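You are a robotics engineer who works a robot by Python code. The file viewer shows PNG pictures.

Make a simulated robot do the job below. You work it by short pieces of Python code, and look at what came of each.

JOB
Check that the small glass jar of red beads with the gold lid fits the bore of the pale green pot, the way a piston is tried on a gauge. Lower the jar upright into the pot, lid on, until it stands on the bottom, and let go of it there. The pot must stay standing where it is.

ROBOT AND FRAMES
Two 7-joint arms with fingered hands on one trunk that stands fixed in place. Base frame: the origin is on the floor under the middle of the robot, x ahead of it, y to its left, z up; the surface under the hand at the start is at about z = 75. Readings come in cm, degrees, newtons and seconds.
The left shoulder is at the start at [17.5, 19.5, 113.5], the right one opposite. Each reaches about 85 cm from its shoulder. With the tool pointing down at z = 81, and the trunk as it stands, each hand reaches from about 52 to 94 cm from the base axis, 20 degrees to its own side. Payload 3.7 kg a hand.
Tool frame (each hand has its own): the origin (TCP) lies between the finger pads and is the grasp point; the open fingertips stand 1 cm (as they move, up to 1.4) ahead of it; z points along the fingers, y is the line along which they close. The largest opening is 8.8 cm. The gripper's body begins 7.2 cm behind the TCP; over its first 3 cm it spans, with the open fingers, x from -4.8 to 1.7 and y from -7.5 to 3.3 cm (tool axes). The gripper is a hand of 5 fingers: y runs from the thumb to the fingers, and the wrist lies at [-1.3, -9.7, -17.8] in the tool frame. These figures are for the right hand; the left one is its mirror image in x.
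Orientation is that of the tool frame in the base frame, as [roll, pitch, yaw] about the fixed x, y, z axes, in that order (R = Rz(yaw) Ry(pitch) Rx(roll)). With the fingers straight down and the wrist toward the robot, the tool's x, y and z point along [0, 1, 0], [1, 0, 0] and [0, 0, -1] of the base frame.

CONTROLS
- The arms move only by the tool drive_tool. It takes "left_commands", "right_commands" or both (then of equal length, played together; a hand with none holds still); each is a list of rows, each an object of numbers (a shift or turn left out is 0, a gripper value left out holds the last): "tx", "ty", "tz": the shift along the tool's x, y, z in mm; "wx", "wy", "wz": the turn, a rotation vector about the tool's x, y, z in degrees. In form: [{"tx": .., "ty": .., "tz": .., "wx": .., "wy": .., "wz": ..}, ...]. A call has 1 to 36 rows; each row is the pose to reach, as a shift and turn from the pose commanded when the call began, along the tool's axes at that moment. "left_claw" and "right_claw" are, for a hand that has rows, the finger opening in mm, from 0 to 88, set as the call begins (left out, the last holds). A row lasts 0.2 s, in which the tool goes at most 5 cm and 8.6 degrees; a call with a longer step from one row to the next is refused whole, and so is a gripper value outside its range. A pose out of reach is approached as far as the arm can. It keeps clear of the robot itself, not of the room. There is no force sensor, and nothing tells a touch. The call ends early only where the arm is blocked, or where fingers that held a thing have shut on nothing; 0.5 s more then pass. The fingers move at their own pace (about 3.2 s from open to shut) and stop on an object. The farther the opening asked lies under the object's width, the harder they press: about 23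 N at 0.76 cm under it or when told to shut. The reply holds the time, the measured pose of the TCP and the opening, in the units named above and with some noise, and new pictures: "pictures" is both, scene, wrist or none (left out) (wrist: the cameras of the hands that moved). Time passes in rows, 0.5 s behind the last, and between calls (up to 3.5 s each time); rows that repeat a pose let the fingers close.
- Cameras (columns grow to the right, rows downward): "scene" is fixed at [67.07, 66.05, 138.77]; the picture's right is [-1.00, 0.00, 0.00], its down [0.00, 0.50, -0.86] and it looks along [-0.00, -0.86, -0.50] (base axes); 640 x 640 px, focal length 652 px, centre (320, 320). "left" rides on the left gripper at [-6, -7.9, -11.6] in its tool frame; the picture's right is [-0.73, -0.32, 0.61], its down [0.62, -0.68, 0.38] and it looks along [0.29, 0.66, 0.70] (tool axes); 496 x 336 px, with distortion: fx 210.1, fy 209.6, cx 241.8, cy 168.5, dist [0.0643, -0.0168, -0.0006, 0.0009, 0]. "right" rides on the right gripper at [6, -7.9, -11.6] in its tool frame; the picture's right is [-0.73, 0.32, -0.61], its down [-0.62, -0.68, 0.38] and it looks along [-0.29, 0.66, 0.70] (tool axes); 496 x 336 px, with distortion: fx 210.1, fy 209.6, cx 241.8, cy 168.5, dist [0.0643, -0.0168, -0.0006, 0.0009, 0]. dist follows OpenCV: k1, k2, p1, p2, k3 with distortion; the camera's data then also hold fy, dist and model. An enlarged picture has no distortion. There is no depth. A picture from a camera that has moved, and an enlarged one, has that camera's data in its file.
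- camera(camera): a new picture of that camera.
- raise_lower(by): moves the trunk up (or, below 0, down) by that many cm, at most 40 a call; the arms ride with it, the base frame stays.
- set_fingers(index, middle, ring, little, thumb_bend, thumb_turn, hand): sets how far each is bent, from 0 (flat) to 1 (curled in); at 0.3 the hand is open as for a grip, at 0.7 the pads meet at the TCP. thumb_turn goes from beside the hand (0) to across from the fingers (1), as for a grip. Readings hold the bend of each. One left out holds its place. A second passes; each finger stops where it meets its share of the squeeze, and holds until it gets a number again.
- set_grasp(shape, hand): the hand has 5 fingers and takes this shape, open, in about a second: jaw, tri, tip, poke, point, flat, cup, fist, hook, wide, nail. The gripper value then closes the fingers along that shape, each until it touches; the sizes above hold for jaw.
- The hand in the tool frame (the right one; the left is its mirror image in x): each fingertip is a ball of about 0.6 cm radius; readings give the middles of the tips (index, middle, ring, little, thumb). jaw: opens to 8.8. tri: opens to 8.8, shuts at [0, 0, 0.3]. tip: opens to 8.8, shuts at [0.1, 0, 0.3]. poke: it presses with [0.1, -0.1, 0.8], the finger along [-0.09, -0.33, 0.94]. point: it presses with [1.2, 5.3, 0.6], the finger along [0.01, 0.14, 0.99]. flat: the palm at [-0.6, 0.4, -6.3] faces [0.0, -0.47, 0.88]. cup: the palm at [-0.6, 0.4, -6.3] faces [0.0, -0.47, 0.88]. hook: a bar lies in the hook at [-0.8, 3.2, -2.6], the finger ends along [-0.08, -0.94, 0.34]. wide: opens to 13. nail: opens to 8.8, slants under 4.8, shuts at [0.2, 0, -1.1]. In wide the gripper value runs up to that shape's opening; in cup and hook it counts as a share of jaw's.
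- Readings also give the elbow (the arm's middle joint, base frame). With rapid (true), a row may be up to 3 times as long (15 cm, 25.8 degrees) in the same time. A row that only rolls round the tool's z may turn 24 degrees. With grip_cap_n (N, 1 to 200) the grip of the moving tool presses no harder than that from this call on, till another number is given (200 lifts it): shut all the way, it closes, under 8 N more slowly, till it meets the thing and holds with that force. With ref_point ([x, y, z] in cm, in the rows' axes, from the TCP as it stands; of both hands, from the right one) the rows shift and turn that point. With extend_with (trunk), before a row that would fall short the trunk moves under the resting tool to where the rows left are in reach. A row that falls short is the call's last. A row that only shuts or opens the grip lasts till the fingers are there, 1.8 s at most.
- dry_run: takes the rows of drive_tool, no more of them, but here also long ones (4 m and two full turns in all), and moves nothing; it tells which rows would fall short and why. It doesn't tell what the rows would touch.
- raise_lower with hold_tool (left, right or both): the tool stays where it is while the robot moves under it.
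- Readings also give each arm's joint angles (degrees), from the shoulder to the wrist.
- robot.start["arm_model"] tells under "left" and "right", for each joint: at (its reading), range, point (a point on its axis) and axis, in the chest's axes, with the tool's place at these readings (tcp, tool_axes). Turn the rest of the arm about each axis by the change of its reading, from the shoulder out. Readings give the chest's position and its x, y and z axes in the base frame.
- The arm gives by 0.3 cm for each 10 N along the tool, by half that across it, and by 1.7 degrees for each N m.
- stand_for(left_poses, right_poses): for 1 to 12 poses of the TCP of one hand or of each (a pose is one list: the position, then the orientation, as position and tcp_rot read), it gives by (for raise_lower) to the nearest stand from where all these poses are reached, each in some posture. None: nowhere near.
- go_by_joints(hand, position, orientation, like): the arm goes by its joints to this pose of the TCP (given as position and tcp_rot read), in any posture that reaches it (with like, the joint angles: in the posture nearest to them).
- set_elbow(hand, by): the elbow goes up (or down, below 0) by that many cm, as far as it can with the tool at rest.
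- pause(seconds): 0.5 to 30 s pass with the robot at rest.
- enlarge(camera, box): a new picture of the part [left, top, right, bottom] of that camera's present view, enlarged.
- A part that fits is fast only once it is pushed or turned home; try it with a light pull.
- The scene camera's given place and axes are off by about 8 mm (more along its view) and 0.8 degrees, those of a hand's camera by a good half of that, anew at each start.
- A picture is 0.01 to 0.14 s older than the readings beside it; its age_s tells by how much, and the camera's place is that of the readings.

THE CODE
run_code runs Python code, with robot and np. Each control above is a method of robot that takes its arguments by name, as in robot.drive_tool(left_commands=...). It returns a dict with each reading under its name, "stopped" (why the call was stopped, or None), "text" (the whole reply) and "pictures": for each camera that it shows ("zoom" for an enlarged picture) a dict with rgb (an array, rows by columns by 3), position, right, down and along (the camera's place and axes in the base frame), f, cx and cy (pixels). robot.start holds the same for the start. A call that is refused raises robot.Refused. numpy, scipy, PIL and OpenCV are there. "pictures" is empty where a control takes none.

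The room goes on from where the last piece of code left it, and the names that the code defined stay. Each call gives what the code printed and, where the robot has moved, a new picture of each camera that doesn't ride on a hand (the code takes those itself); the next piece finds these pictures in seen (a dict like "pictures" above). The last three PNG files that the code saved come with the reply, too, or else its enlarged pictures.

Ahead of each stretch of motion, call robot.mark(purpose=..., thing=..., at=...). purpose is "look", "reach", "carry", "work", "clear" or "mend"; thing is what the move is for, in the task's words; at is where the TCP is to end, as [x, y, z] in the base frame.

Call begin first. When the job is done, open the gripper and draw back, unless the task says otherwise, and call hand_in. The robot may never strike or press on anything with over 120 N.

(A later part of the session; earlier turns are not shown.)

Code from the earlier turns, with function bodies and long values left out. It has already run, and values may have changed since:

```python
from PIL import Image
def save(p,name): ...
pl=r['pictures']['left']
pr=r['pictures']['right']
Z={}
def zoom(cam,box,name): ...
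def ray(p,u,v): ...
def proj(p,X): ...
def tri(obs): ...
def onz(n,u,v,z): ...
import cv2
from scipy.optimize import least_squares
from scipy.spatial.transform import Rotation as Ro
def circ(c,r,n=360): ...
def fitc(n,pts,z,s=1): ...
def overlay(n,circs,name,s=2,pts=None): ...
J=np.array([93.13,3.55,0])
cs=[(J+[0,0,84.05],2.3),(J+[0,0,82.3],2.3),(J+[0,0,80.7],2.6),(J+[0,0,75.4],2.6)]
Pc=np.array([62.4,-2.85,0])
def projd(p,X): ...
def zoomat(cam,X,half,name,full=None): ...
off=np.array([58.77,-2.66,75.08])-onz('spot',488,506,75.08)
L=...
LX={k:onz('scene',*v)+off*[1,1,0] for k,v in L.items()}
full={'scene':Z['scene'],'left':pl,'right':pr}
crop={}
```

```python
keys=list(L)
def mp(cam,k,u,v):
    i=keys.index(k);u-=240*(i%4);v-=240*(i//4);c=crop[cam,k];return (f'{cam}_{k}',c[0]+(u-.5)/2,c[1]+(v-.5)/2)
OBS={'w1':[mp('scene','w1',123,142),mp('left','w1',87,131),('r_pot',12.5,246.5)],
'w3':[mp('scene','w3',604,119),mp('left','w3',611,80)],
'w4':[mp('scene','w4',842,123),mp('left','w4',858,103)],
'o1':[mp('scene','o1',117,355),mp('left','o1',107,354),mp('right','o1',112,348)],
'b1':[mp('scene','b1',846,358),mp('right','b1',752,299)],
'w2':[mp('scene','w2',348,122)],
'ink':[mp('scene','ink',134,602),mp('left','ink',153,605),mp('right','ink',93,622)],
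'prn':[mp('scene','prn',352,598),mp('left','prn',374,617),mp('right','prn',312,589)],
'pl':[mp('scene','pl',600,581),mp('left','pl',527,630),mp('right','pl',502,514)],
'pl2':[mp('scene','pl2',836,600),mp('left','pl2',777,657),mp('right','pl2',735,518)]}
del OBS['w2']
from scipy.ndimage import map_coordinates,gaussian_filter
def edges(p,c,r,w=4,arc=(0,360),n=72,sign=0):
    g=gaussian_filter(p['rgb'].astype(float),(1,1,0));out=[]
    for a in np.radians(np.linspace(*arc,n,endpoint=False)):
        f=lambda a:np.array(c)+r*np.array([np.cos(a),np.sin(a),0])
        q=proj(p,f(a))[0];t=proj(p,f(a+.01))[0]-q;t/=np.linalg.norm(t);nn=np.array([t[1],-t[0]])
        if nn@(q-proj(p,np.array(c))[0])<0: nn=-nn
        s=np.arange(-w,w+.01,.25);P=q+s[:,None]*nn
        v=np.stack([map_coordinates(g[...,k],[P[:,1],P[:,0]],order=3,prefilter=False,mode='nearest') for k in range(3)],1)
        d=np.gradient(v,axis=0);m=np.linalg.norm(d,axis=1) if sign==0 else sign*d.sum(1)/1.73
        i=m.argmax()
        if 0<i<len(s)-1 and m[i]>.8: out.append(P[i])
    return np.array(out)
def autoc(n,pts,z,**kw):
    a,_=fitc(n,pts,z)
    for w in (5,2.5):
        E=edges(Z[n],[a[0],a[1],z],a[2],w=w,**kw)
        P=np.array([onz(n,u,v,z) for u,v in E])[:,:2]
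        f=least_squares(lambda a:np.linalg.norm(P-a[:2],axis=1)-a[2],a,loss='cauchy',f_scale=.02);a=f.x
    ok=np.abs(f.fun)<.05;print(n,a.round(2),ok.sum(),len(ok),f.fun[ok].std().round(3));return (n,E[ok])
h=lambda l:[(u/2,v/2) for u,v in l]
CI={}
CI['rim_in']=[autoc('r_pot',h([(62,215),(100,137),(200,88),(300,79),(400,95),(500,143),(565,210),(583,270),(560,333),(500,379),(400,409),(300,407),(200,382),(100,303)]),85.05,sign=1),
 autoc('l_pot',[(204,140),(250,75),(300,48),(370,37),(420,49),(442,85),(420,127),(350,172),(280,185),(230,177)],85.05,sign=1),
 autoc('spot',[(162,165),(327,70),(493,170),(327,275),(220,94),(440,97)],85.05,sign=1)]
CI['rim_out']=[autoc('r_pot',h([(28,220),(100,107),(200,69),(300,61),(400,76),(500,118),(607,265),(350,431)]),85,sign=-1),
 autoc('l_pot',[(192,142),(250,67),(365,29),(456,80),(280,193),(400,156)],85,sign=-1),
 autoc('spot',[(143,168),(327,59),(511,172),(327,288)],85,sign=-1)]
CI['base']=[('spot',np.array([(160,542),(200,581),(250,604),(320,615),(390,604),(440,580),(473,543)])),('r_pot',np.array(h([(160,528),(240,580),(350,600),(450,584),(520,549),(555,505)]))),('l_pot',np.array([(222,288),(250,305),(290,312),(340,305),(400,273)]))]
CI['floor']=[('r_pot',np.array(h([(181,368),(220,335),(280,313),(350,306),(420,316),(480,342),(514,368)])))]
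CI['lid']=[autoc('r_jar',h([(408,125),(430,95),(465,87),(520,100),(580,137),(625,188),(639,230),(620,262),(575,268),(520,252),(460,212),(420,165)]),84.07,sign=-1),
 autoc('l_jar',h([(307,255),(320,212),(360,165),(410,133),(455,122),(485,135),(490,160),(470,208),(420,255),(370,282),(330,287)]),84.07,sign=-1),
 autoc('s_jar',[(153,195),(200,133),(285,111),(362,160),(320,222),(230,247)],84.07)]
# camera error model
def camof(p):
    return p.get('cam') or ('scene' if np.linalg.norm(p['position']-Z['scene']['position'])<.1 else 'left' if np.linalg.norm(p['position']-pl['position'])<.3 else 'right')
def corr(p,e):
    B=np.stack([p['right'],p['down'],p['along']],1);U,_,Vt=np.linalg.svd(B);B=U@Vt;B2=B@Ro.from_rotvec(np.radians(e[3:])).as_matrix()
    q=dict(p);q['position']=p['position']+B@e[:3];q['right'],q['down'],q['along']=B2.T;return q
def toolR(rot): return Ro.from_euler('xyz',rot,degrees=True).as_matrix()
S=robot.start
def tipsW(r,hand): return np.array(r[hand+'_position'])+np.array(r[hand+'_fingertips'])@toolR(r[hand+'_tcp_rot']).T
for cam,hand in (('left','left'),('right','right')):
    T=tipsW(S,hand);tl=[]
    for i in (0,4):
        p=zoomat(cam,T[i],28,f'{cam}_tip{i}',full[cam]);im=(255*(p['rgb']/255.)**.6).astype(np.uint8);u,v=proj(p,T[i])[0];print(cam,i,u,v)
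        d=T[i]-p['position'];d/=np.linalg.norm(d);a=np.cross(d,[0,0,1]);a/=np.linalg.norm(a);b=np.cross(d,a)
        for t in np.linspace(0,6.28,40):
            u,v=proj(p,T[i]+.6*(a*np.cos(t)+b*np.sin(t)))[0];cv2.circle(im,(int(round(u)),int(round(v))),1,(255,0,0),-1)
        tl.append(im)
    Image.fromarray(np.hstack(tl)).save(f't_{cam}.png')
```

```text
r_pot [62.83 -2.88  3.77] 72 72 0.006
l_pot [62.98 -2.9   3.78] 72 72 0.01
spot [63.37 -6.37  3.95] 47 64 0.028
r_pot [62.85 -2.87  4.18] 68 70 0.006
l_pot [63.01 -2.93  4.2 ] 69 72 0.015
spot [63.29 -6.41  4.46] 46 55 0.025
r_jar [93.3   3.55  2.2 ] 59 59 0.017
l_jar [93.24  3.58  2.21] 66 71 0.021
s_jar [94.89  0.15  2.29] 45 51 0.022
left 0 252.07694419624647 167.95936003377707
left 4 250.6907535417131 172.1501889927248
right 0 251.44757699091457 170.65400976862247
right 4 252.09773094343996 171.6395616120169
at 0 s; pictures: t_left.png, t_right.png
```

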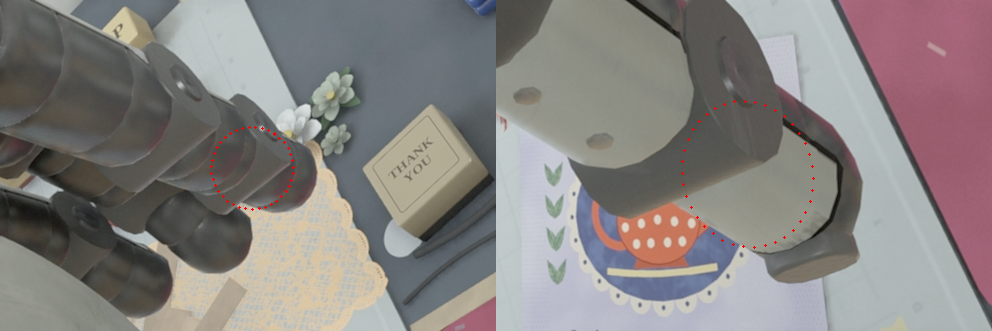

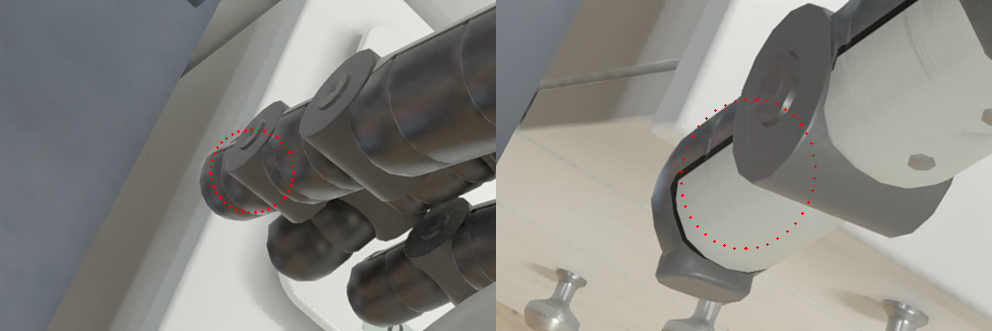

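```python
TL=tipsW(S,'left');TR=tipsW(S,'right')
KN=[('left_tip0',275,171,TL[0],.05),('left_tip4',293,192,TL[4],.07),('right_tip0',242,178,TR[0],.05),('right_tip4',229,194,TR[4],.07),
    ('s_rh',122,549,TR[0],.12),('s_rh',511,541,TR[4],.12),('s_lh',531,495,TL[4],.12)]
CAMS=['scene','left','right']
SIG={'scene':[.6,.6,1.2,.7,.7,.7],'left':[.35,.35,.5,.4,.4,.4],'right':[.35,.35,.5,.4,.4,.4]}
G0=dict(px=62.9,py=-2.9,pz=85.05,ri=3.77,ro=4.2,rb=3.9,fz=75.8,rf=3.47,jx=93.25,jy=3.55,jz=84.07,jr=2.2,tz=75.0)
def circs(g): return {'rim_in':([g['px'],g['py'],g['pz']],g['ri']),'rim_out':([g['px'],g['py'],g['pz']-.08],g['ro']),'base':([g['px'],g['py'],g['tz']+.05],g['rb']),'floor':([g['px'],g['py'],g['fz']],g['rf']),'lid':([g['jx'],g['jy'],g['jz']],g['jr'])}
def bundle(verbose=True):
    ks=list(OBS);X0=[tri(OBS[k])[0] for k in ks];gk=list(G0)
    views=sorted({Z[n].get('view',camof(Z[n])+'0') for n in Z if camof(Z[n])!='scene'})
    def un(x):
        E={c:x[6*i:6*i+6] for i,c in enumerate(CAMS)};g=dict(zip(gk,x[18:18+len(gk)]));o=18+len(gk)
        X=x[o:o+3*len(ks)].reshape(-1,3);V=dict(zip(views,x[o+3*len(ks):].reshape(-1,6)));return E,g,X,V
    def res(x,det=False):
        E,g,X,V=un(x);C={};out=[];D={}
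        def P(n):
            if n not in C:
                c=camof(Z[n]);C[n]=corr(Z[n],E[c]+(V[Z[n].get('view',c+'0')] if c!='scene' else 0))
            return C[n]
        def e3(n,u,v,Xk):
            o,d=ray(P(n),u,v);w=Xk-o;return w-d*(w@d)
        for c in CAMS: out+=list(E[c]/SIG[c])
        for v in V.values(): out+=list(v/[.04,.04,.04,.08,.08,.08])
        for k,Xk in zip(ks,X):
            for n,u,v in OBS[k]:
                e=e3(n,u,v,Xk);out+=list(e/(.1 if k in('prn','pl','pl2') else .04));D[k,n]=np.linalg.norm(e)
            if k[0] in 'wob' and len(k)==2: out.append((Xk[2]-g['tz']-.1)/.02)
        for n,u,v,Xk,s in KN: e=e3(n,u,v,Xk);out+=list(e/s);D['tip',n,u]=np.linalg.norm(e)
        for k,(c,r) in circs(g).items():
            for n,pts in CI[k]:
                p=P(n);d=p['along']+np.outer((pts[:,0]-p['cx'])/p['f'],p['right'])+np.outer((pts[:,1]-p['cy'])/p['f'],p['down'])
                Q=p['position']+d*((c[2]-p['position'][2])/d[:,2])[:,None];e=np.linalg.norm(Q[:,:2]-c[:2],axis=1)-r
                out+=list(e/.03*np.sqrt(min(1,8/len(e))));D[k,n]=np.sqrt((e**2).mean())
        out.append((g['tz']-75)/.3)
        return D if det else np.array(out)
    x0=np.r_[np.zeros(18),[G0[k] for k in gk],np.ravel(X0),np.zeros(6*len(views))]
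    f=least_squares(res,x0);E,g,X,V=un(f.x);sd=np.sqrt(np.diag(np.linalg.inv(f.jac.T@f.jac)))
    if verbose:
        print({c:E[c].round(2) for c in E});print({k:(round(float(g[k]),2),round(float(s),2)) for k,s in zip(gk,sd[18:])});print({k:round(float(v),2) for k,v in res(f.x,True).items()});print(dict(zip(ks,X.round(2))))
    return E,g,dict(zip(ks,X)),V
E,G,LM,V=bundle()
```

```text
{'scene': array([-0.12,  0.1 , -0.08, -1.36,  0.3 , -0.24]), 'left': array([-0.29, -0.01,  0.07,  0.22, -0.04,  0.4 ]), 'right': array([ 0.19, -0.27, -0.  , -0.35, -0.06,  0.2 ])}
{'px': (63.1, 0.06), 'py': (-2.79, 0.05), 'pz': (85.03, 0.09), 'ri': (3.78, 0.01), 'ro': (4.21, 0.01), 'rb': (4.08, 0.02), 'fz': (75.67, 0.18), 'rf': (3.49, 0.06), 'jx': (93.7, 0.12), 'jy': (3.45, 0.07), 'jz': (83.96, 0.12), 'jr': (2.2, 0.01), 'tz': (74.95, 0.11)}
{('w1', 'scene_w1'): 0.02, ('w1', 'left_w1'): 0.02, ('w1', 'r_pot'): 0.01, ('w3', 'scene_w3'): 0.02, ('w3', 'left_w3'): 0.02, ('w4', 'scene_w4'): 0.04, ('w4', 'left_w4'): 0.03, ('o1', 'scene_o1'): 0.03, ('o1', 'left_o1'): 0.01, ('o1', 'right_o1'): 0.02, ('b1', 'scene_b1'): 0.0, ('b1', 'right_b1'): 0.0, ('ink', 'scene_ink'): 0.01, ('ink', 'left_ink'): 0.01, ('ink', 'right_ink'): 0.01, ('prn', 'scene_prn'): 0.01, ('prn', 'left_prn'): 0.02, ('prn', 'right_prn'): 0.01, ('pl', 'scene_pl'): 0.02, ('pl', 'left_pl'): 0.02, ('pl', 'right_pl'): 0.03, ('pl2', 'scene_pl2'): 0.02, ('pl2', 'left_pl2'): 0.04, ('pl2', 'right_pl2'): 0.03, ('tip', 'left_tip0', 275): 0.06, ('tip', 'left_tip4', 293): 0.08, ('tip', 'right_tip0', 242): 0.06, ('tip', 'right_tip4', 229): 0.06, ('tip', 's_rh', 122): 0.04, ('tip', 's_rh', 511): 0.05, ('tip', 's_lh', 531): 0.13, ('rim_in', 'r_pot'): 0.02, ('rim_in', 'l_pot'): 0.02, ('rim_in', 'spot'): 0.04, ('rim_out', 'r_pot'): 0.01, ('rim_out',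 'l_pot'): 0.03, ('rim_out', 'spot'): 0.03, ('base', 'spot'): 0.02, ('base', 'r_pot'): 0.03, ('base', 'l_pot'): 0.03, ('floor', 'r_pot'): 0.02, ('lid', 'r_jar'): 0.02, ('lid', 'l_jar'): 0.02, ('lid', 's_jar'): 0.02}
{'w1': array([58.43,  0.36, 75.04]), 'w3': array([47.52,  5.67, 75.05]), 'w4': array([58.03,  6.39, 75.04]), 'o1': array([58.99, -2.47, 75.04]), 'b1': array([ 58.23, -24.33,  75.05]), 'ink': array([87.78, 17.06, 76.38]), 'prn': array([100.48,  12.82,  78.84]), 'pl': array([72.32, -4.64, 78.81]), 'pl2': array([87.1 , -4.71, 78.77])}
at 0 s; pictures: none, as the robot has not moved
```

```python
for yaw in [55,65,75,80,85,90]:
  o=[]
  for dx in (0,1,2):
    r=robot.stand_for(left_poses=[[93.7+dx,3.45,83.8,180,0,yaw],[93.7+dx,3.45,88,180,0,yaw],[63.1,-2.8,97,180,0,yaw],[63.1,-2.8,84.3,180,0,yaw]]);o.append(r['text'])
  print(yaw,o)
def rows_for(p0,R0,poses):
    out=[]
    for p,R in poses:
        t=R0.T@(np.array(p)-p0)*10;w=np.degrees(Ro.from_matrix(R0.T@R).as_rotvec())
        out.append(dict(zip(['tx','ty','tz','wx','wy','wz'],map(float,[*t,*w]))))
    return out
p0=np.array(S['left_position']);R0=toolR(S['left_tcp_rot'])
Rg=toolR([180,0,78])
r=robot.dry_run(left_commands=rows_for(p0,R0,[([75,12,100],Rg),([90,4.2,90],Rg),([93.7,3.45,87],Rg),([93.7,3.45,83.8],Rg)]));print(r['text'])
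```

```text
55 ['by: None', 'by: None', 'by: None']
65 ['by: None', 'by: None', 'by: None']
75 ['by: -10.0', 'by: None', 'by: None']
80 ['by: -10.0', 'by: None', 'by: None']
85 ['by: -10.0', 'by: None', 'by: None']
90 ['by: -10.0', 'by: None', 'by: None']
left hand would fall short: row 2, 3, 4 (row 2: the arm is stretched; short by 0.3 cm and 0.0 degrees; the last pose is in reach with the trunk moved by -15.0 cm; with extend_with the robot looks for a place from which the rows are in reach)
left fingertips at the last pose, as now bent (base frame): [[98.3, 1.9, 83.5], [98.7, 3.2, 83.4], [99.0, 4.6, 83.7], [99.1, 5.9, 85.3], [88.8, 4.4, 83.6]]
at 0 s; pictures: scene
```

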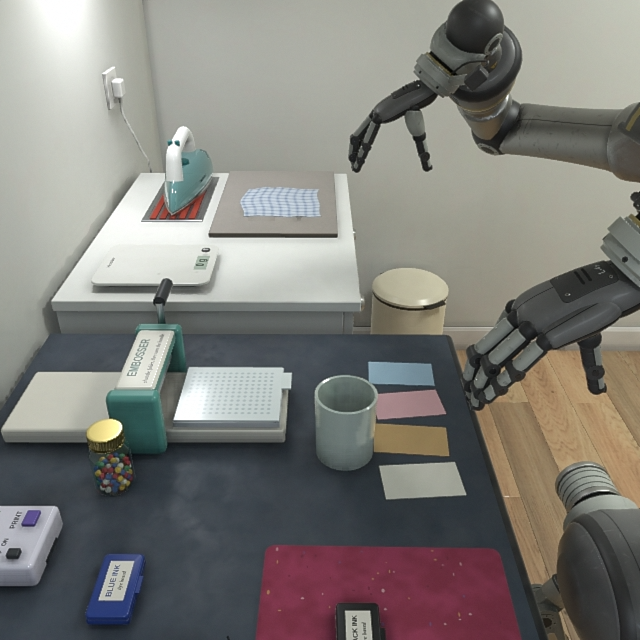

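```python
for pose in [[93.7,3.45,83.8],[94.7,3.45,83.8],[95.7,3.45,83.8],[97,3.45,83.8],[93.7,3.45,86],[94.7,3.45,86],[93.7,3.45,88],[94.7,3.45,88],[93.7,3.45,91],[91,3.45,83.8],[89,3.45,83.8],[63.1,-2.8,97],[63.1,-2.8,84.3]]:
    print(pose,[robot.stand_for(left_poses=[pose+[180,0,y]])['text'] for y in (75,82,90)])
AM=S['arm_model']['left']
def fk(q):
    R=np.eye(3);t=np.zeros(3);pts=[]
    for a,p,ax,qq in zip(AM['at'],AM['point'],AM['axis'],q):
        p=np.array(p);ax=np.array(ax);pts.append(R@p+t);Rj=Ro.from_rotvec(ax/np.linalg.norm(ax)*np.radians(qq-a)).as_matrix()
        t=t+R@(p-Rj@p);R=R@Rj
    return R@AM['tcp']+t,R@np.array(AM['tool_axes']).T,np.array(pts)
def fkw(q,st):
    C=np.array(st['chest axes']).T;c=np.array(st['chest position']);p,R,pts=fk(q);return C@p+c,C@R,pts@C.T+c
print(fkw(S['left_joint angles'],S))
```

```text
[93.7, 3.45, 83.8] ['by: -10.0', 'by: -10.0', 'by: -10.0']
[94.7, 3.45, 83.8] ['by: None', 'by: None', 'by: None']
[95.7, 3.45, 83.8] ['by: None', 'by: None', 'by: None']
[97, 3.45, 83.8] ['by: None', 'by: None', 'by: None']
[93.7, 3.45, 86] ['by: -10.0', 'by: -10.0', 'by: -10.0']
[94.7, 3.45, 86] ['by: None', 'by: None', 'by: None']
[93.7, 3.45, 88] ['by: -10.0', 'by: -10.0', 'by: -10.0']
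[94.7, 3.45, 88] ['by: None', 'by: None', 'by: None']
[93.7, 3.45, 91] ['by: -10.0', 'by: -10.0', 'by: -10.0']
[91, 3.45, 83.8] ['by: -10.0', 'by: -10.0', 'by: -10.0']
[89, 3.45, 83.8] ['by: -10.0', 'by: -10.0', 'by: -10.0']
[63.1, -2.8, 97] ['by: 0.0', 'by: 0.0', 'by: 0.0']
[63.1, -2.8, 84.3] ['by: 0.0', 'by: 0.0', 'by: 0.0']
(array([ 49.54844464,  24.26799556, 106.95502013]), array([[ 4.69070136e-04,  9.99988729e-01, -1.18475716e-03],
       [ 1.00000007e+00, -4.90704641e-04,  1.28462006e-04],
       [ 1.78117458e-04, -1.18501437e-03, -9.99988766e-01]]), array([[ 17.5239    ,  12.6296    , 113.5322    ],
       [ 17.5253    ,  19.6296    , 113.5322    ],
       [ 21.31679044,  28.36045969, 110.52446695],
       [ 32.50999136,  48.34315601, 105.31720083],
       [ 36.61931796,  41.87563035, 112.1743921 ],
       [ 39.88171146,  25.52850662, 124.74987567],
       [ 43.18374648,  25.52085659, 120.35954362]]))
at 0 s; pictures: scene
```

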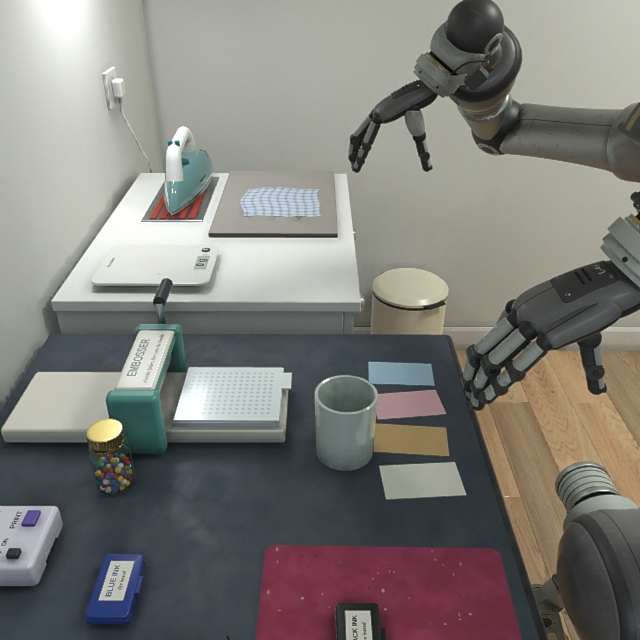

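```python
from scipy.interpolate import CubicSpline
from scipy.spatial.transform import Slerp
cmd={'p':np.array(S['left_position']),'R':toolR(S['left_tcp_rot'])}
def path(way,R1=None,step=3.5,nmin=2,ease=True):
    P=np.array([cmd['p']]+[np.array(w,float) for w in way]);s=np.r_[0,np.cumsum(np.linalg.norm(np.diff(P,axis=0),axis=1)+1e-6)]
    R1=cmd['R'] if R1 is None else R1;ang=np.degrees(Ro.from_matrix(cmd['R'].T@R1).magnitude())
    n=int(max(nmin,np.ceil(1.3*s[-1]/step),np.ceil(1.3*ang/6)));t=np.arange(1,n+1)/n
    if ease: t=.45*t+.55*(3*t*t-2*t**3)
    cs=CubicSpline(s/s[-1],P,bc_type='natural');sl=Slerp([0,1],Ro.from_matrix([cmd['R'],R1]))
    return [(cs(a),sl(min(a,1)).as_matrix()) for a in t]
def brief(r): print(r['stopped'],{k:r[k] for k in ['time_s','left_position','left_tcp_rot','left_opening','left_fingertips','left_bend','left_joint angles','left_elbow','chest position']})
def go(poses,**kw):
    global st
    st=robot.drive_tool(left_commands=rows_for(cmd['p'],cmd['R'],poses),**kw);cmd['p'],cmd['R']=np.array(poses[-1][0]),poses[-1][1];brief(st);return st
def dry(poses): print(robot.dry_run(left_commands=rows_for(cmd['p'],cmd['R'],poses))['text'])
Rg=toolR([180,0,84])
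ps=path([[84,5.5,104]],Rg,step=4.5);dry(ps)
robot.mark(purpose='reach',thing='small glass jar with the gold lid',at=[93.7,3.45,83.8])
st=robot.set_grasp(shape='tip',hand='left');brief(st)
```

```text
every row is in reach
left fingertips at the last pose, as now bent (base frame): [[88.8, 4.4, 103.7], [89.0, 5.8, 103.6], [89.2, 7.2, 103.9], [89.1, 8.5, 105.5], [79.0, 6.0, 103.8]]
None {'time_s': 0.9, 'left_position': [49.57, 24.16, 107.0], 'left_tcp_rot': [-179.9, 0.0, 90.0], 'left_opening': 8.81, 'left_fingertips': [[-0.09, 4.94, 0.18], [0.79, -0.34, -3.56], [2.1, -0.61, -4.16], [3.02, -0.66, -4.82], [-0.03, -4.99, 0.08]], 'left_bend': [0.3, 0.9, 0.92, 0.93, 0.33, 0.97], 'left_joint angles': [76.6, 61.0, -15.6, 143.8, 73.3, -112.8, 58.2], 'left_elbow': [32.67, 48.07, 105.35], 'chest position': [15.71, 0.13, 114.38]}
at 1 s; pictures: scene
```

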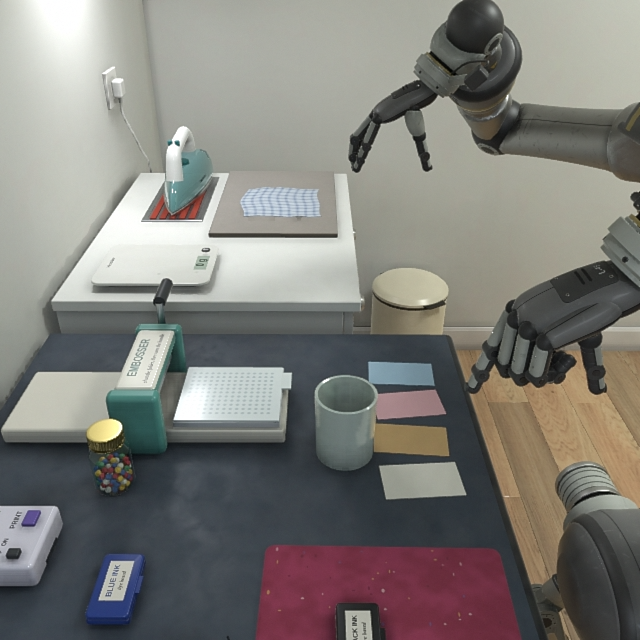

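```python
go(ps,left_claw=62,pictures='wrist');save(st['pictures']['left'],'l1.png');P1=st['pictures']['left'];st1=st
st=robot.raise_lower(by=-13);brief(st);print(st['text'])
save(robot.camera(camera='left')['pictures']['left'],'l2.png');save(robot.camera(camera='right')['pictures']['right'],'r2.png')
```

```text
None {'time_s': 3.8, 'left_position': [84.0, 5.49, 103.91], 'left_tcp_rot': [179.9, 0.0, 83.7], 'left_opening': 6.36, 'left_fingertips': [[-0.12, 3.72, 0.42], [0.81, -0.28, -4.06], [2.01, -0.52, -4.75], [3.06, -0.73, -5.19], [-0.03, -3.82, 0.31]], 'left_bend': [0.42, 0.93, 0.95, 0.96, 0.4, 0.99], 'left_joint angles': [108.8, 12.5, -58.5, 58.7, 47.6, -80.3, 31.9], 'left_elbow': [50.74, 23.97, 111.46], 'chest position': [15.76, 0.04, 114.33]}
None {'time_s': 5.9, 'left_position': [83.74, 5.54, 91.3], 'left_tcp_rot': [179.9, 0.1, 84.0], 'left_opening': 6.36, 'left_fingertips': [[-0.12, 3.72, 0.42], [0.81, -0.28, -4.06], [2.01, -0.52, -4.75], [3.06, -0.73, -5.19], [-0.03, -3.82, 0.31]], 'left_bend': [0.42, 0.93, 0.95, 0.96, 0.4, 0.99], 'left_joint angles': [114.5, 10.0, -33.1, 89.4, 27.2, -105.8, 30.5], 'left_elbow': [58.09, 23.59, 88.32], 'chest position': [25.62, -0.05, 101.24]}
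time_s: 5.9
left_position: [83.74, 5.54, 91.3]
left_tcp_rot: [179.9, 0.1, 84.0]
left_opening: 6.36
left_shape: tip
left_bend: [0.42, 0.93, 0.95, 0.96, 0.4, 0.99]
left_fingertips: [[-0.12, 3.72, 0.42], [0.81, -0.28, -4.06], [2.01, -0.52, -4.75], [3.06, -0.73, -5.19], [-0.03, -3.82, 0.31]]
left_joint angles: [114.5, 10.0, -33.1, 89.4, 27.2, -105.8, 30.5]
left_elbow: [58.09, 23.59, 88.32]
right_position: [57.03, -23.76, 95.26]
right_tcp_rot: [-178.2, 0.0, 89.9]
right_opening: 8.77
right_shape: jaw
right_bend: [0.3, 0.3, 0.3, 0.3, 0.3, 0.97]
right_fingertips: [[0.5, 4.87, 0.2], [-0.87, 4.95, 0.31], [-2.25, 5.01, 0.02], [-3.61, 4.78, -1.6], [-0.02, -4.97, 0.12]]
right_joint angles: [111.3, 64.7, -21.5, 143.9, -97.6, 112.6, -117.0]
right_elbow: [41.61, -49.2, 95.19]
trunk travel left (down, up): [-2.8, 38.7]
chest position: [25.62, -0.05, 101.24]
chest axes: [[0.6545, -0.0001, -0.756], [0.0, 1.0, -0.0002], [0.756, 0.0001, 0.6545]]
at 6 s; pictures: scene, l1.png, l2.png, r2.png
```

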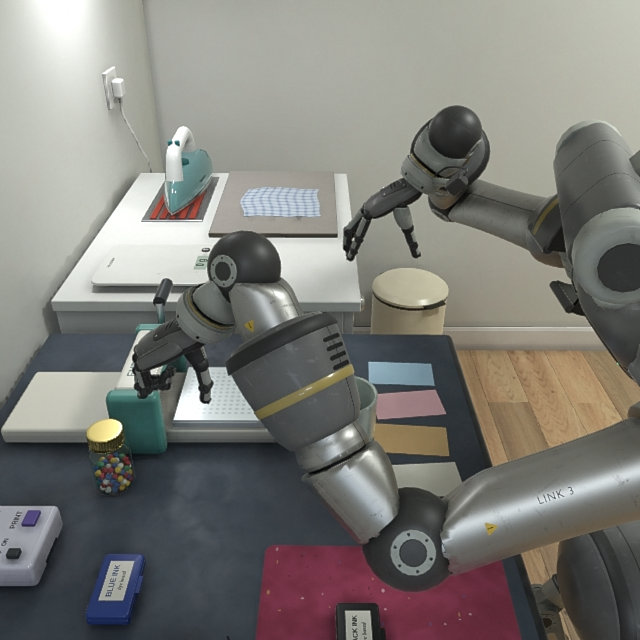

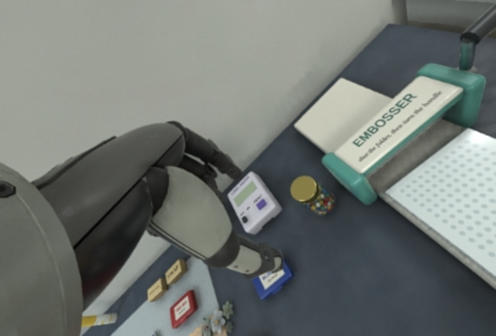

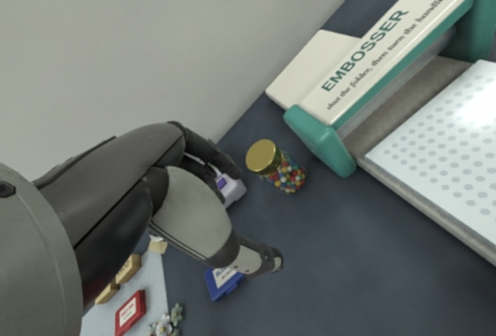

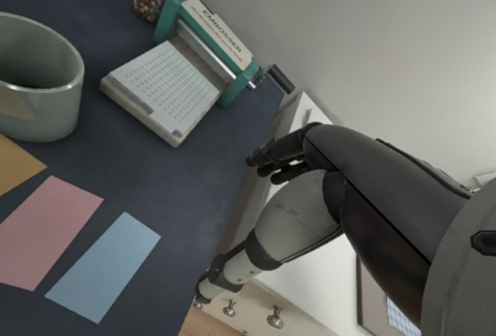

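```python
cmd['p']=np.array(st['left_position']);cmd['R']=toolR(st['left_tcp_rot'])
def zv(cam,X,half,name,view):
    f=robot.camera(camera=cam)['pictures'][cam];p=zoomat(cam,np.array(X),half,name,corr(f,E[cam]))
    if p is None: print('not in view',name);return None
    p['cam']=cam;p['view']=view;Z[name+'c']=corr(p,E[cam]);return p
Jc=np.array([G['jx'],G['jy'],0])
zv('left',Jc+[0,0,81],40,'l2_jar','left2')
cs=[(Jc+[0,0,G['jz']],2.2),(Jc+[0,0,82.3],2.25),(Jc+[0,0,75.4],2.5)]
overlay('l2_jarc',cs,'o1.png')
T=tipsW(st,'left');print(T)
zv('scene',(T[0]+T[4])/2+[0,0,2],53,'s2_h','s');overlay('s2_hc',[],'o2.png',s=1.5,pts=T)
zv('left',(T[0]+T[4])/2,75,'l2_h','left2');overlay('l2_hc',[],'o3.png',s=2,pts=T)
```

```text
[[87.427726    5.03101789 90.88670333]
 [83.53989561  6.38261648 95.35808523]
 [83.42557281  7.60245056 96.04556985]
 [83.32579471  8.66949128 96.4833694 ]
 [79.93827661  5.9088563  90.98338616]]
at 6 s; pictures: o1.png, o2.png, o3.png
```

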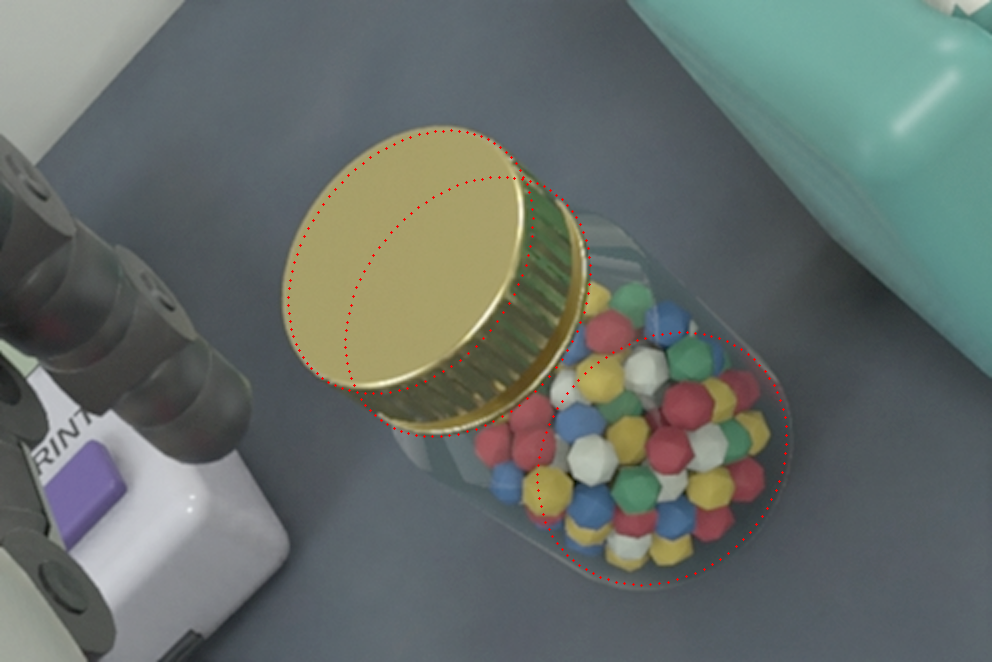

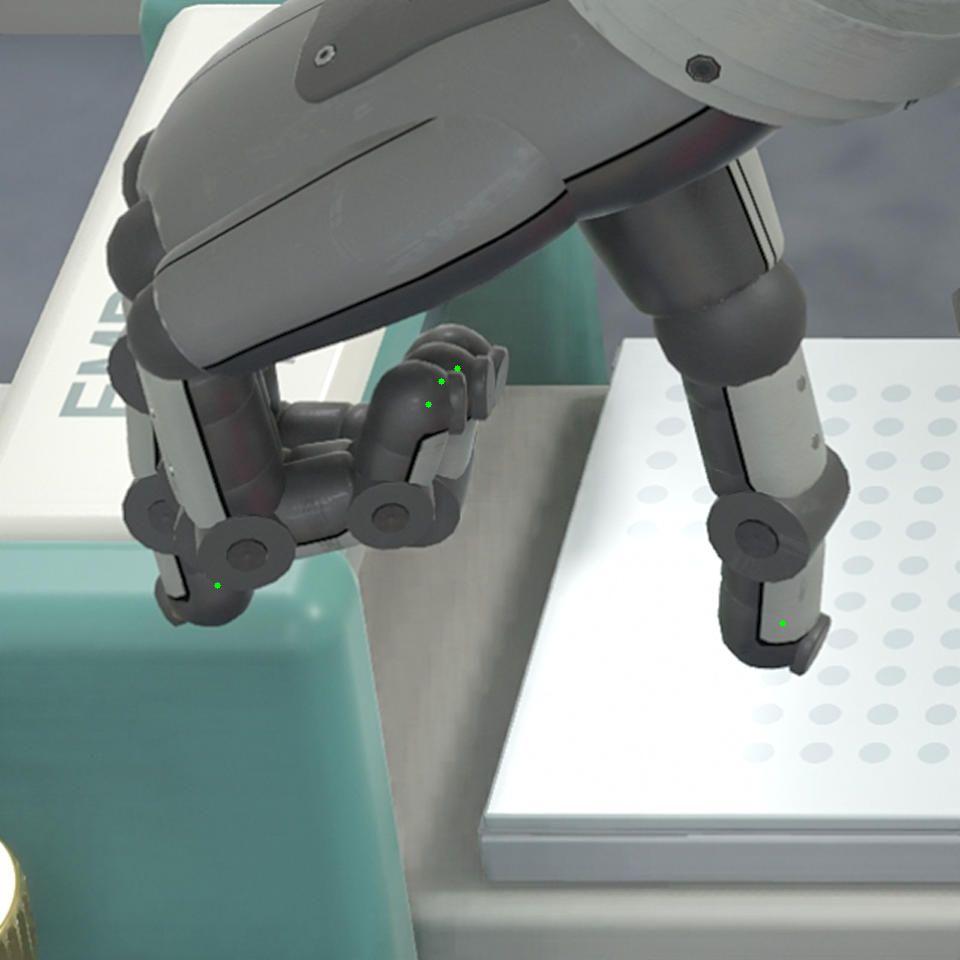

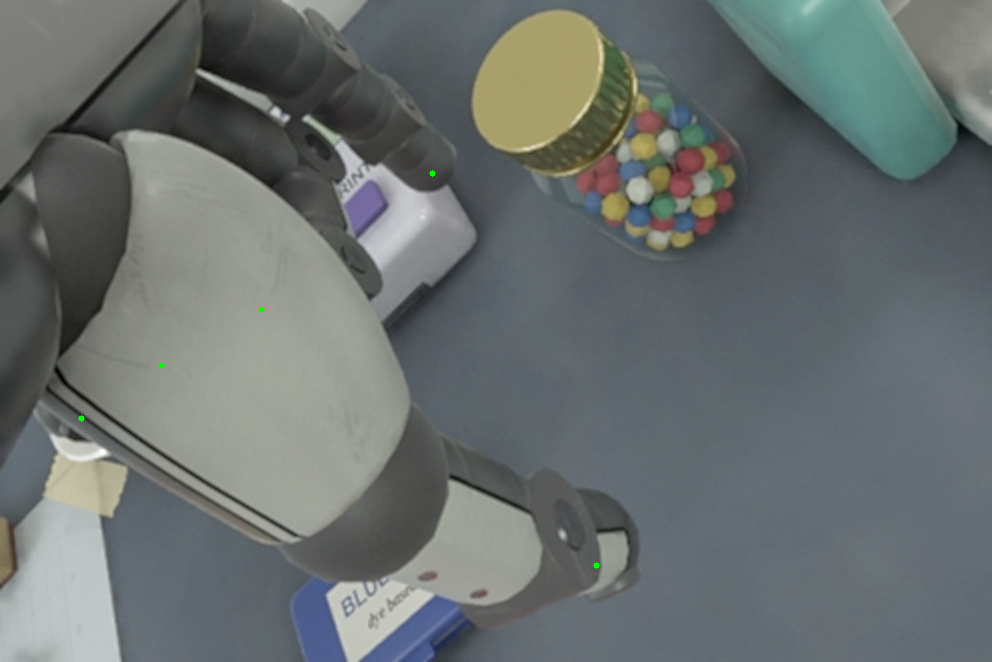

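```python
CI['lid'].append(autoc('l2_jar',h([(283,300),(310,210),(370,147),(440,125),(500,145),(527,215),(505,300),(440,367),(370,390),(310,365)]),84.0,sign=-1))
KN+=[('s2_h',206/1.5,582/1.5,T[0],.12),('s2_h',771/1.5,617/1.5,T[4],.12),('l2_jar',99.5,206,T[0],.1)]
zv('left',LM['pl2'],28,'l2_pl2','left2');overlay('l2_pl2c',[],'o1.png',pts=[LM['pl2']])
for k in [k for k in Z if k.endswith('c') and k[:-1] in Z]: pass
E,G,LM,V=bundle()
def ik(p,R,q0,stt):
    lo,hi=np.array(AM['range']).T
    def f(q):
        a,b,_=fkw(q,stt);return np.r_[(a-p)*10,np.degrees(Ro.from_matrix(b.T@R).as_rotvec())*5,(q-q0)*.02]
    return least_squares(f,np.clip(q0,lo+.01,hi-.01),bounds=(lo,hi)).x
def simpath(ps):
    q=np.array(st['left_joint angles'])
    for p,R in ps:
        q=ik(p,R,q,st);print(p.round(1),q.round(0),fkw(q,st)[2][3].round(1))
ps=path([[92,3.8,88.3],[93.7,3.45,86]],Rg,step=3);simpath(ps+[(np.array([93.7,3.45,83.8]),Rg)]);dry(ps+[(np.array([93.7,3.45,83.8]),Rg)])
```

```text
l2_jar [93.48  3.3   2.18] 72 72 0.012
{'scene': array([-0.02,  0.12, -0.08, -1.35,  0.25, -0.25]), 'left': array([-0.25,  0.04,  0.03,  0.16, -0.04,  0.36]), 'right': array([ 0.2 , -0.25, -0.  , -0.3 , -0.08,  0.17])}
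{'px': (63.09, 0.04), 'py': (-2.78, 0.04), 'pz': (85.04, 0.06), 'ri': (3.78, 0.01), 'ro': (4.21, 0.01), 'rb': (4.08, 0.01), 'fz': (75.69, 0.16), 'rf': (3.49, 0.06), 'jx': (93.67, 0.07), 'jy': (3.49, 0.05), 'jz': (83.98, 0.08), 'jr': (2.2, 0.01), 'tz': (74.96, 0.07)}
{('w1', 'scene_w1'): 0.02, ('w1', 'left_w1'): 0.02, ('w1', 'r_pot'): 0.01, ('w3', 'scene_w3'): 0.02, ('w3', 'left_w3'): 0.02, ('w4', 'scene_w4'): 0.04, ('w4', 'left_w4'): 0.03, ('o1', 'scene_o1'): 0.03, ('o1', 'left_o1'): 0.01, ('o1', 'right_o1'): 0.02, ('b1', 'scene_b1'): 0.0, ('b1', 'right_b1'): 0.0, ('ink', 'scene_ink'): 0.01, ('ink', 'left_ink'): 0.01, ('ink', 'right_ink'): 0.01, ('prn', 'scene_prn'): 0.01, ('prn', 'left_prn'): 0.02, ('prn', 'right_prn'): 0.01, ('pl', 'scene_pl'): 0.02, ('pl', 'left_pl'): 0.02, ('pl', 'right_pl'): 0.03, ('pl2', 'scene_pl2'): 0.02, ('pl2', 'left_pl2'): 0.04, ('pl2', 'right_pl2'): 0.03, ('tip', 'left_tip0', 275): 0.05, ('tip', 'left_tip4', 293): 0.12, ('tip', 'right_tip0', 242): 0.06, ('tip', 'right_tip4', 229): 0.06, ('tip', 's_rh', 122): 0.04, ('tip', 's_rh', 511): 0.05, ('tip', 's_lh', 531): 0.14, ('tip', 's2_h', 137.33333333333334): 0.12, ('tip', 's2_h', 514.0): 0.13, ('tip', 'l2_jar', 99.5): 0.05, ('rim_in', 'r_pot'): 0.02, ('rim_in', 'l_pot'): 0.02, ('rim_in', 'spot'): 0.04, ('rim_out', 'r_pot'): 0.01, ('rim_out', 'l_pot'): 0.03, ('rim_out', 'spot'): 0.03, ('base', 'spot'): 0.02, ('base', 'r_pot'): 0.03, ('base', 'l_pot'): 0.03, ('floor', 'r_pot'): 0.02, ('lid', 'r_jar'): 0.02, ('lid', 'l_jar'): 0.02, ('lid', 's_jar'): 0.02, ('lid', 'l2_jar'): 0.01}
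{'w1': array([58.42,  0.36, 75.06]), 'w3': array([47.5 ,  5.66, 75.06]), 'w4': array([58.01,  6.4 , 75.06]), 'o1': array([58.97, -2.46, 75.06]), 'b1': array([ 58.24, -24.32,  75.06]), 'ink': array([87.74, 17.09, 76.41]), 'prn': array([100.44,  12.86,  78.87]), 'pl': array([72.31, -4.62, 78.83]), 'pl2': array([87.08, -4.67, 78.79])}
[85.2  5.2 91.1] [ 115.    9.  -33.   86.   27. -104.   29.] [58.3 23.2 88.7]
[87.3  4.8 90.7] [ 117.    8.  -34.   80.   26. -100.   28.] [58.6 22.3 89.6]
[89.6  4.3 89.9] [119.   6. -35.  72.  26. -95.  26.] [59.  21.3 90.6]
[91.6  3.9 88.7] [120.   4. -35.  65.  25. -91.  25.] [59.2 20.3 91.2]
[92.9  3.6 87.2] [121.   3. -36.  60.  25. -87.  24.] [59.3 19.5 91.4]
[93.7  3.4 86. ] [121.   2. -36.  57.  24. -84.  23.] [59.3 19.1 91.4]
[93.7  3.4 83.8] [118.   3. -36.  58.  24. -82.  23.] [58.9 19.3 90.1]
every row is in reach
left fingertips at the last pose, as now bent (base frame): [[97.6, 2.9, 83.0], [93.7, 4.2, 87.4], [93.5, 5.5, 88.1], [93.5, 6.5, 88.6], [90.1, 3.8, 83.1]]
at 6 s; pictures: scene, o1.png
```

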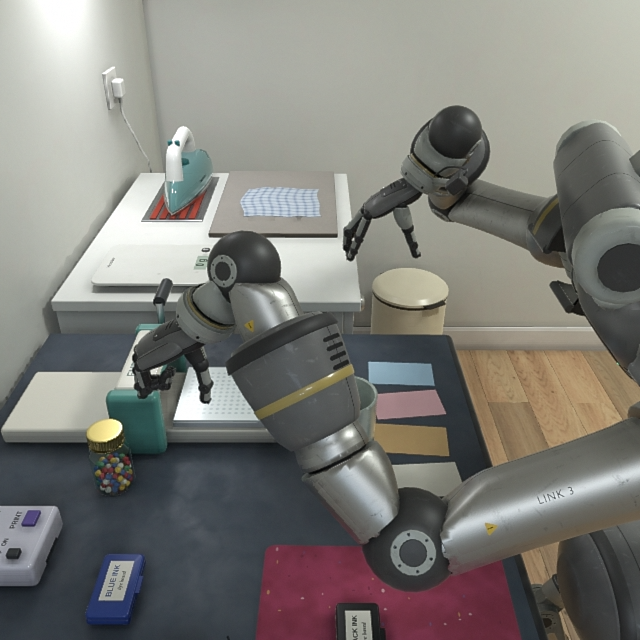

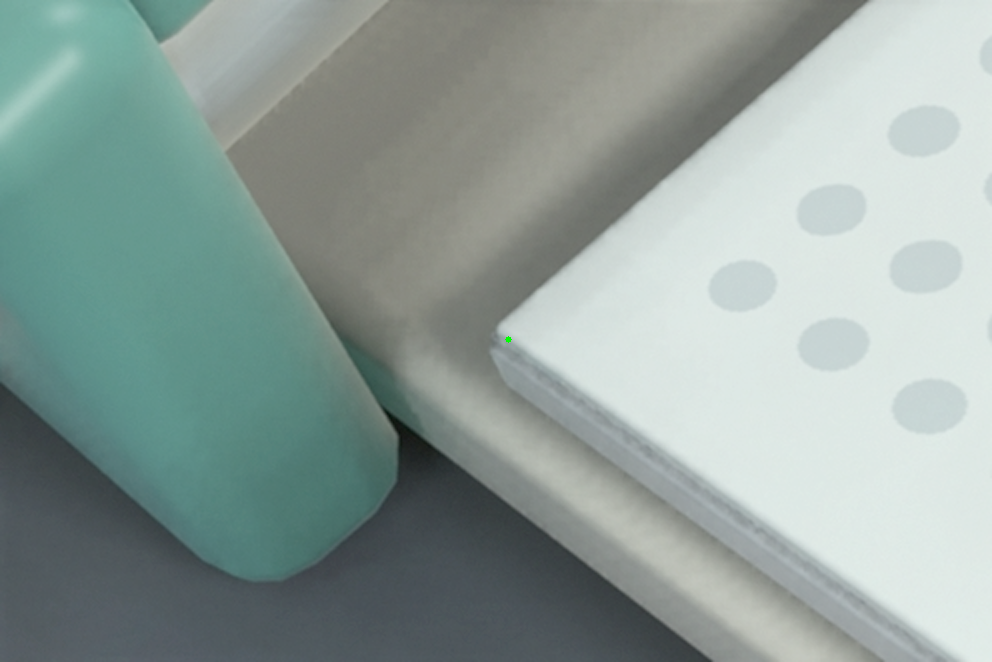

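```python
for i in range(3):
    r=robot.camera(camera='left');print(r['text'][:400].replace('\n','; '),r['pictures']['left']['position'],r['pictures']['left']['along'])
print(Z['l2_jar']['position'],Z['l2_h']['position'],cmd['p']+cmd['R']@[-6,-7.9,-11.6])
print(R0.T@(pl['position']-p0))
dry([(cmd['p'],cmd['R'])])
```

```text
taken [ 75.33   0.28 102.99] [ 0.6835  0.2184 -0.6964]
taken [ 75.33   0.28 102.99] [ 0.6835  0.2184 -0.6964]
taken [ 75.33   0.28 102.99] [ 0.6835  0.2184 -0.6964]
[ 75.33   0.28 102.99] [ 75.33   0.28 102.99] [ 75.23809801   0.42087852 102.89664856]
[ -6.01        -8.03009398 -11.50600237]
every row is in reach
left fingertips at the last pose, as now bent (base frame): [[87.6, 5.0, 90.5], [83.7, 6.3, 94.9], [83.6, 7.6, 95.6], [83.6, 8.6, 96.1], [80.2, 5.8, 90.6]]
at 6 s; pictures: scene
```

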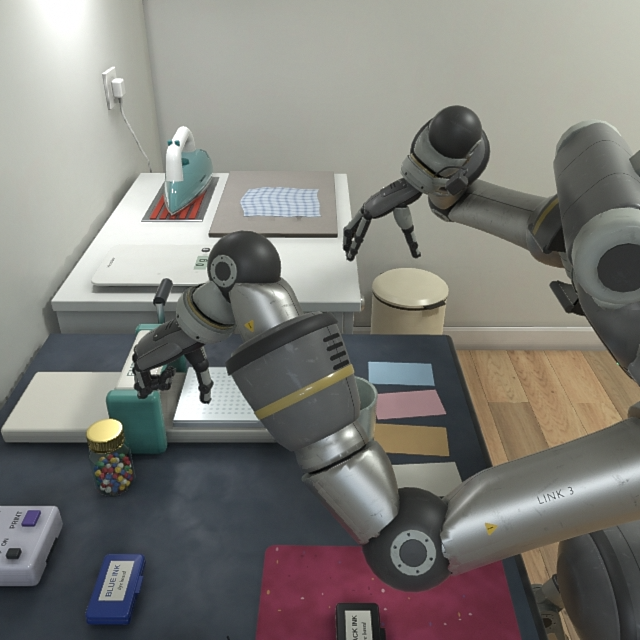

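```python
cmd['p']=np.array([83.95,5.49,90.9]);cmd['R']=Rg.copy()
robot.mark(purpose='reach',thing='small glass jar with the gold lid',at=[93.67,3.55,83.85])
ps=path([[91.5,3.95,89.0],[93.5,3.6,86.3],[93.67,3.55,84.4]],Rg,step=2.6)
print([p.round(1) for p,_ in ps])
go(ps)
def look(tag):
    T=tipsW(st,'left');c=(T[0]+T[4])/2;print('tips',T[0].round(2),T[4].round(2),'mid',c.round(2))
    zv('left',c,62,'l_'+tag,'left'+tag);zv('scene',c-[0,0,1],53,'s_'+tag,'s');return T
T=look('3');Jc=np.array([G['jx'],G['jy'],0]);cs=[(Jc+[0,0,G['jz']],2.2),(Jc+[0,0,82.3],2.25),(Jc+[0,0,75.4],2.5)]
overlay('l_3c',cs,'o1.png',pts=T[[0,4]]);overlay('s_3c',cs,'o2.png',s=1.5,pts=T[[0,4]])
```

```text
[array([85.2,  5.2, 90.8]), array([87.1,  4.8, 90.6]), array([89.3,  4.4, 90.1]), array([91.4,  4. , 89.1]), array([93. ,  3.7, 87.4]), array([93.6,  3.6, 85.7]), array([93.7,  3.6, 84.4])]
None {'time_s': 7.8, 'left_position': [93.71, 3.34, 84.24], 'left_tcp_rot': [179.9, -0.1, 84.0], 'left_opening': 6.36, 'left_fingertips': [[-0.12, 3.72, 0.42], [0.81, -0.28, -4.06], [2.01, -0.52, -4.75], [3.06, -0.73, -5.19], [-0.03, -3.82, 0.31]], 'left_bend': [0.42, 0.93, 0.95, 0.96, 0.4, 0.99], 'left_joint angles': [122.0, 6.4, -45.7, 58.4, 32.1, -80.7, 28.2], 'left_elbow': [59.46, 21.26, 92.06], 'chest position': [25.75, -0.06, 101.21]}
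tips [97.4   2.83 83.83] [89.91  3.71 83.92] mid [93.65  3.27 83.87]
at 8 s; pictures: scene, o1.png, o2.png
```

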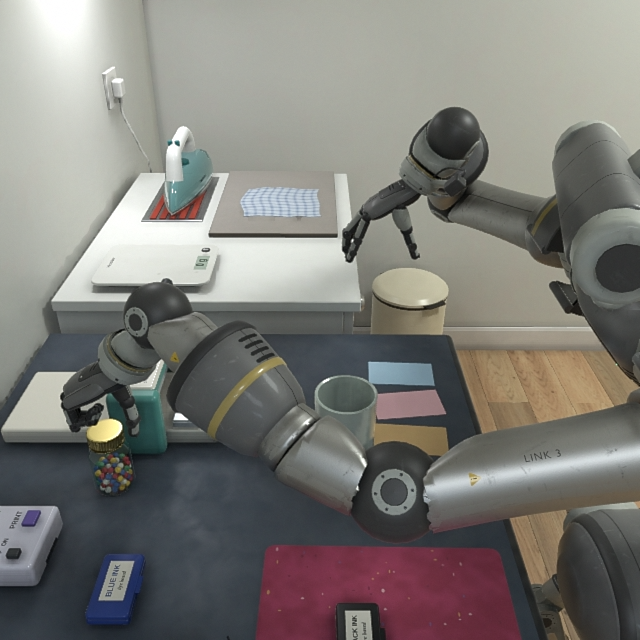

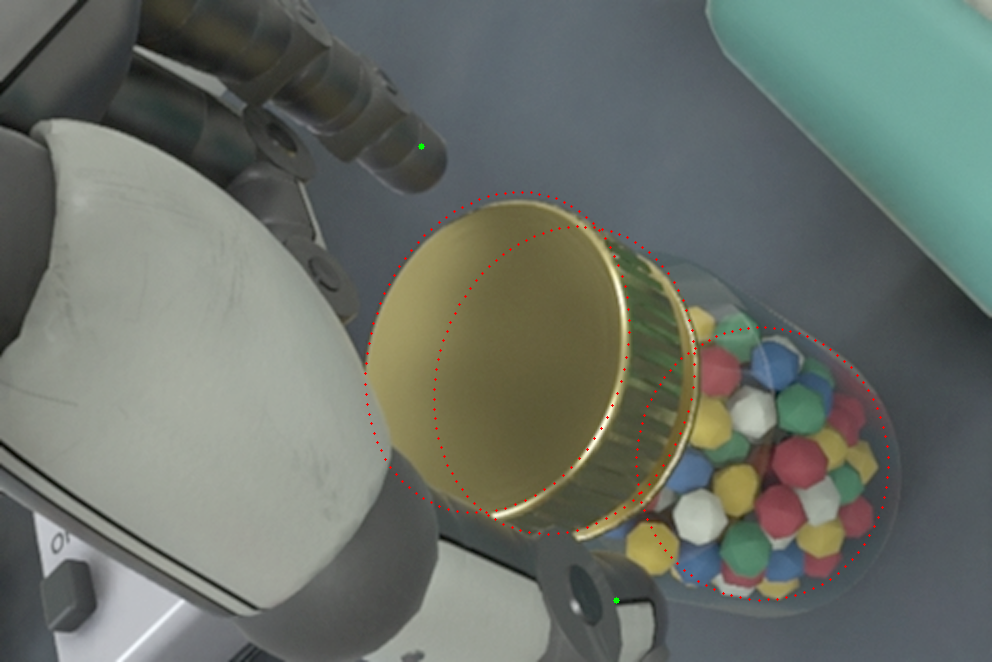

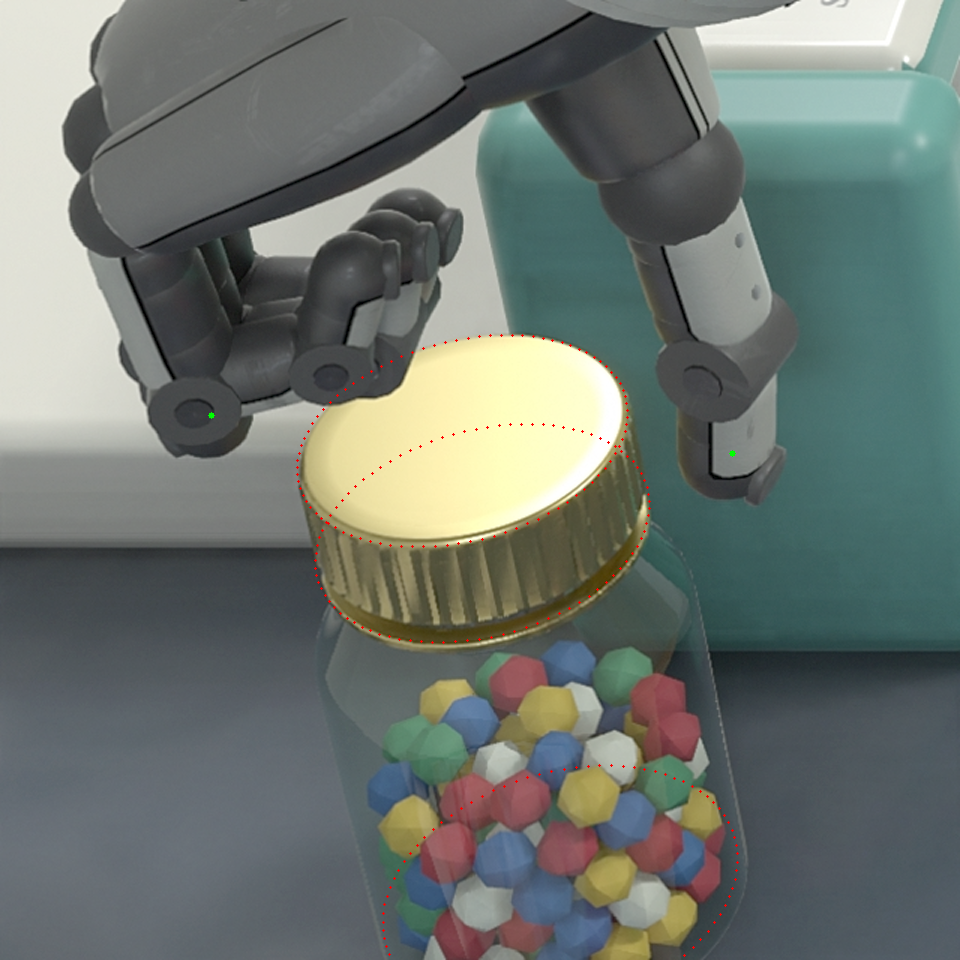

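```python
g=np.array([93.63,3.72,83.98])
go([(g,Rg)]*5,left_claw=35,grip_cap_n=16)
T=look('4')
overlay('l_4c',cs,'o1.png',pts=T[[0,4]]);overlay('s_4c',cs,'o2.png',s=1.5,pts=T[[0,4]]);stg=st
```

```text
None {'time_s': 9.2, 'left_position': [93.54, 3.57, 83.95], 'left_tcp_rot': [179.9, -0.1, 84.0], 'left_opening': 3.68, 'left_fingertips': [[0.0, 2.36, 0.38], [0.67, -0.3, -4.43], [2.2, -0.62, -5.0], [2.98, -0.67, -5.5], [-0.03, -2.52, 0.35]], 'left_bend': [0.53, 0.97, 0.98, 0.99, 0.53, 1.0], 'left_joint angles': [121.4, 6.7, -45.7, 58.8, 31.9, -80.3, 28.3], 'left_elbow': [59.31, 21.46, 91.54], 'chest position': [25.75, -0.06, 101.21]}
tips [95.89  3.32 83.57] [91.03  3.8  83.6 ] mid [93.46  3.56 83.58]
at 9 s; pictures: scene, o1.png, o2.png
```

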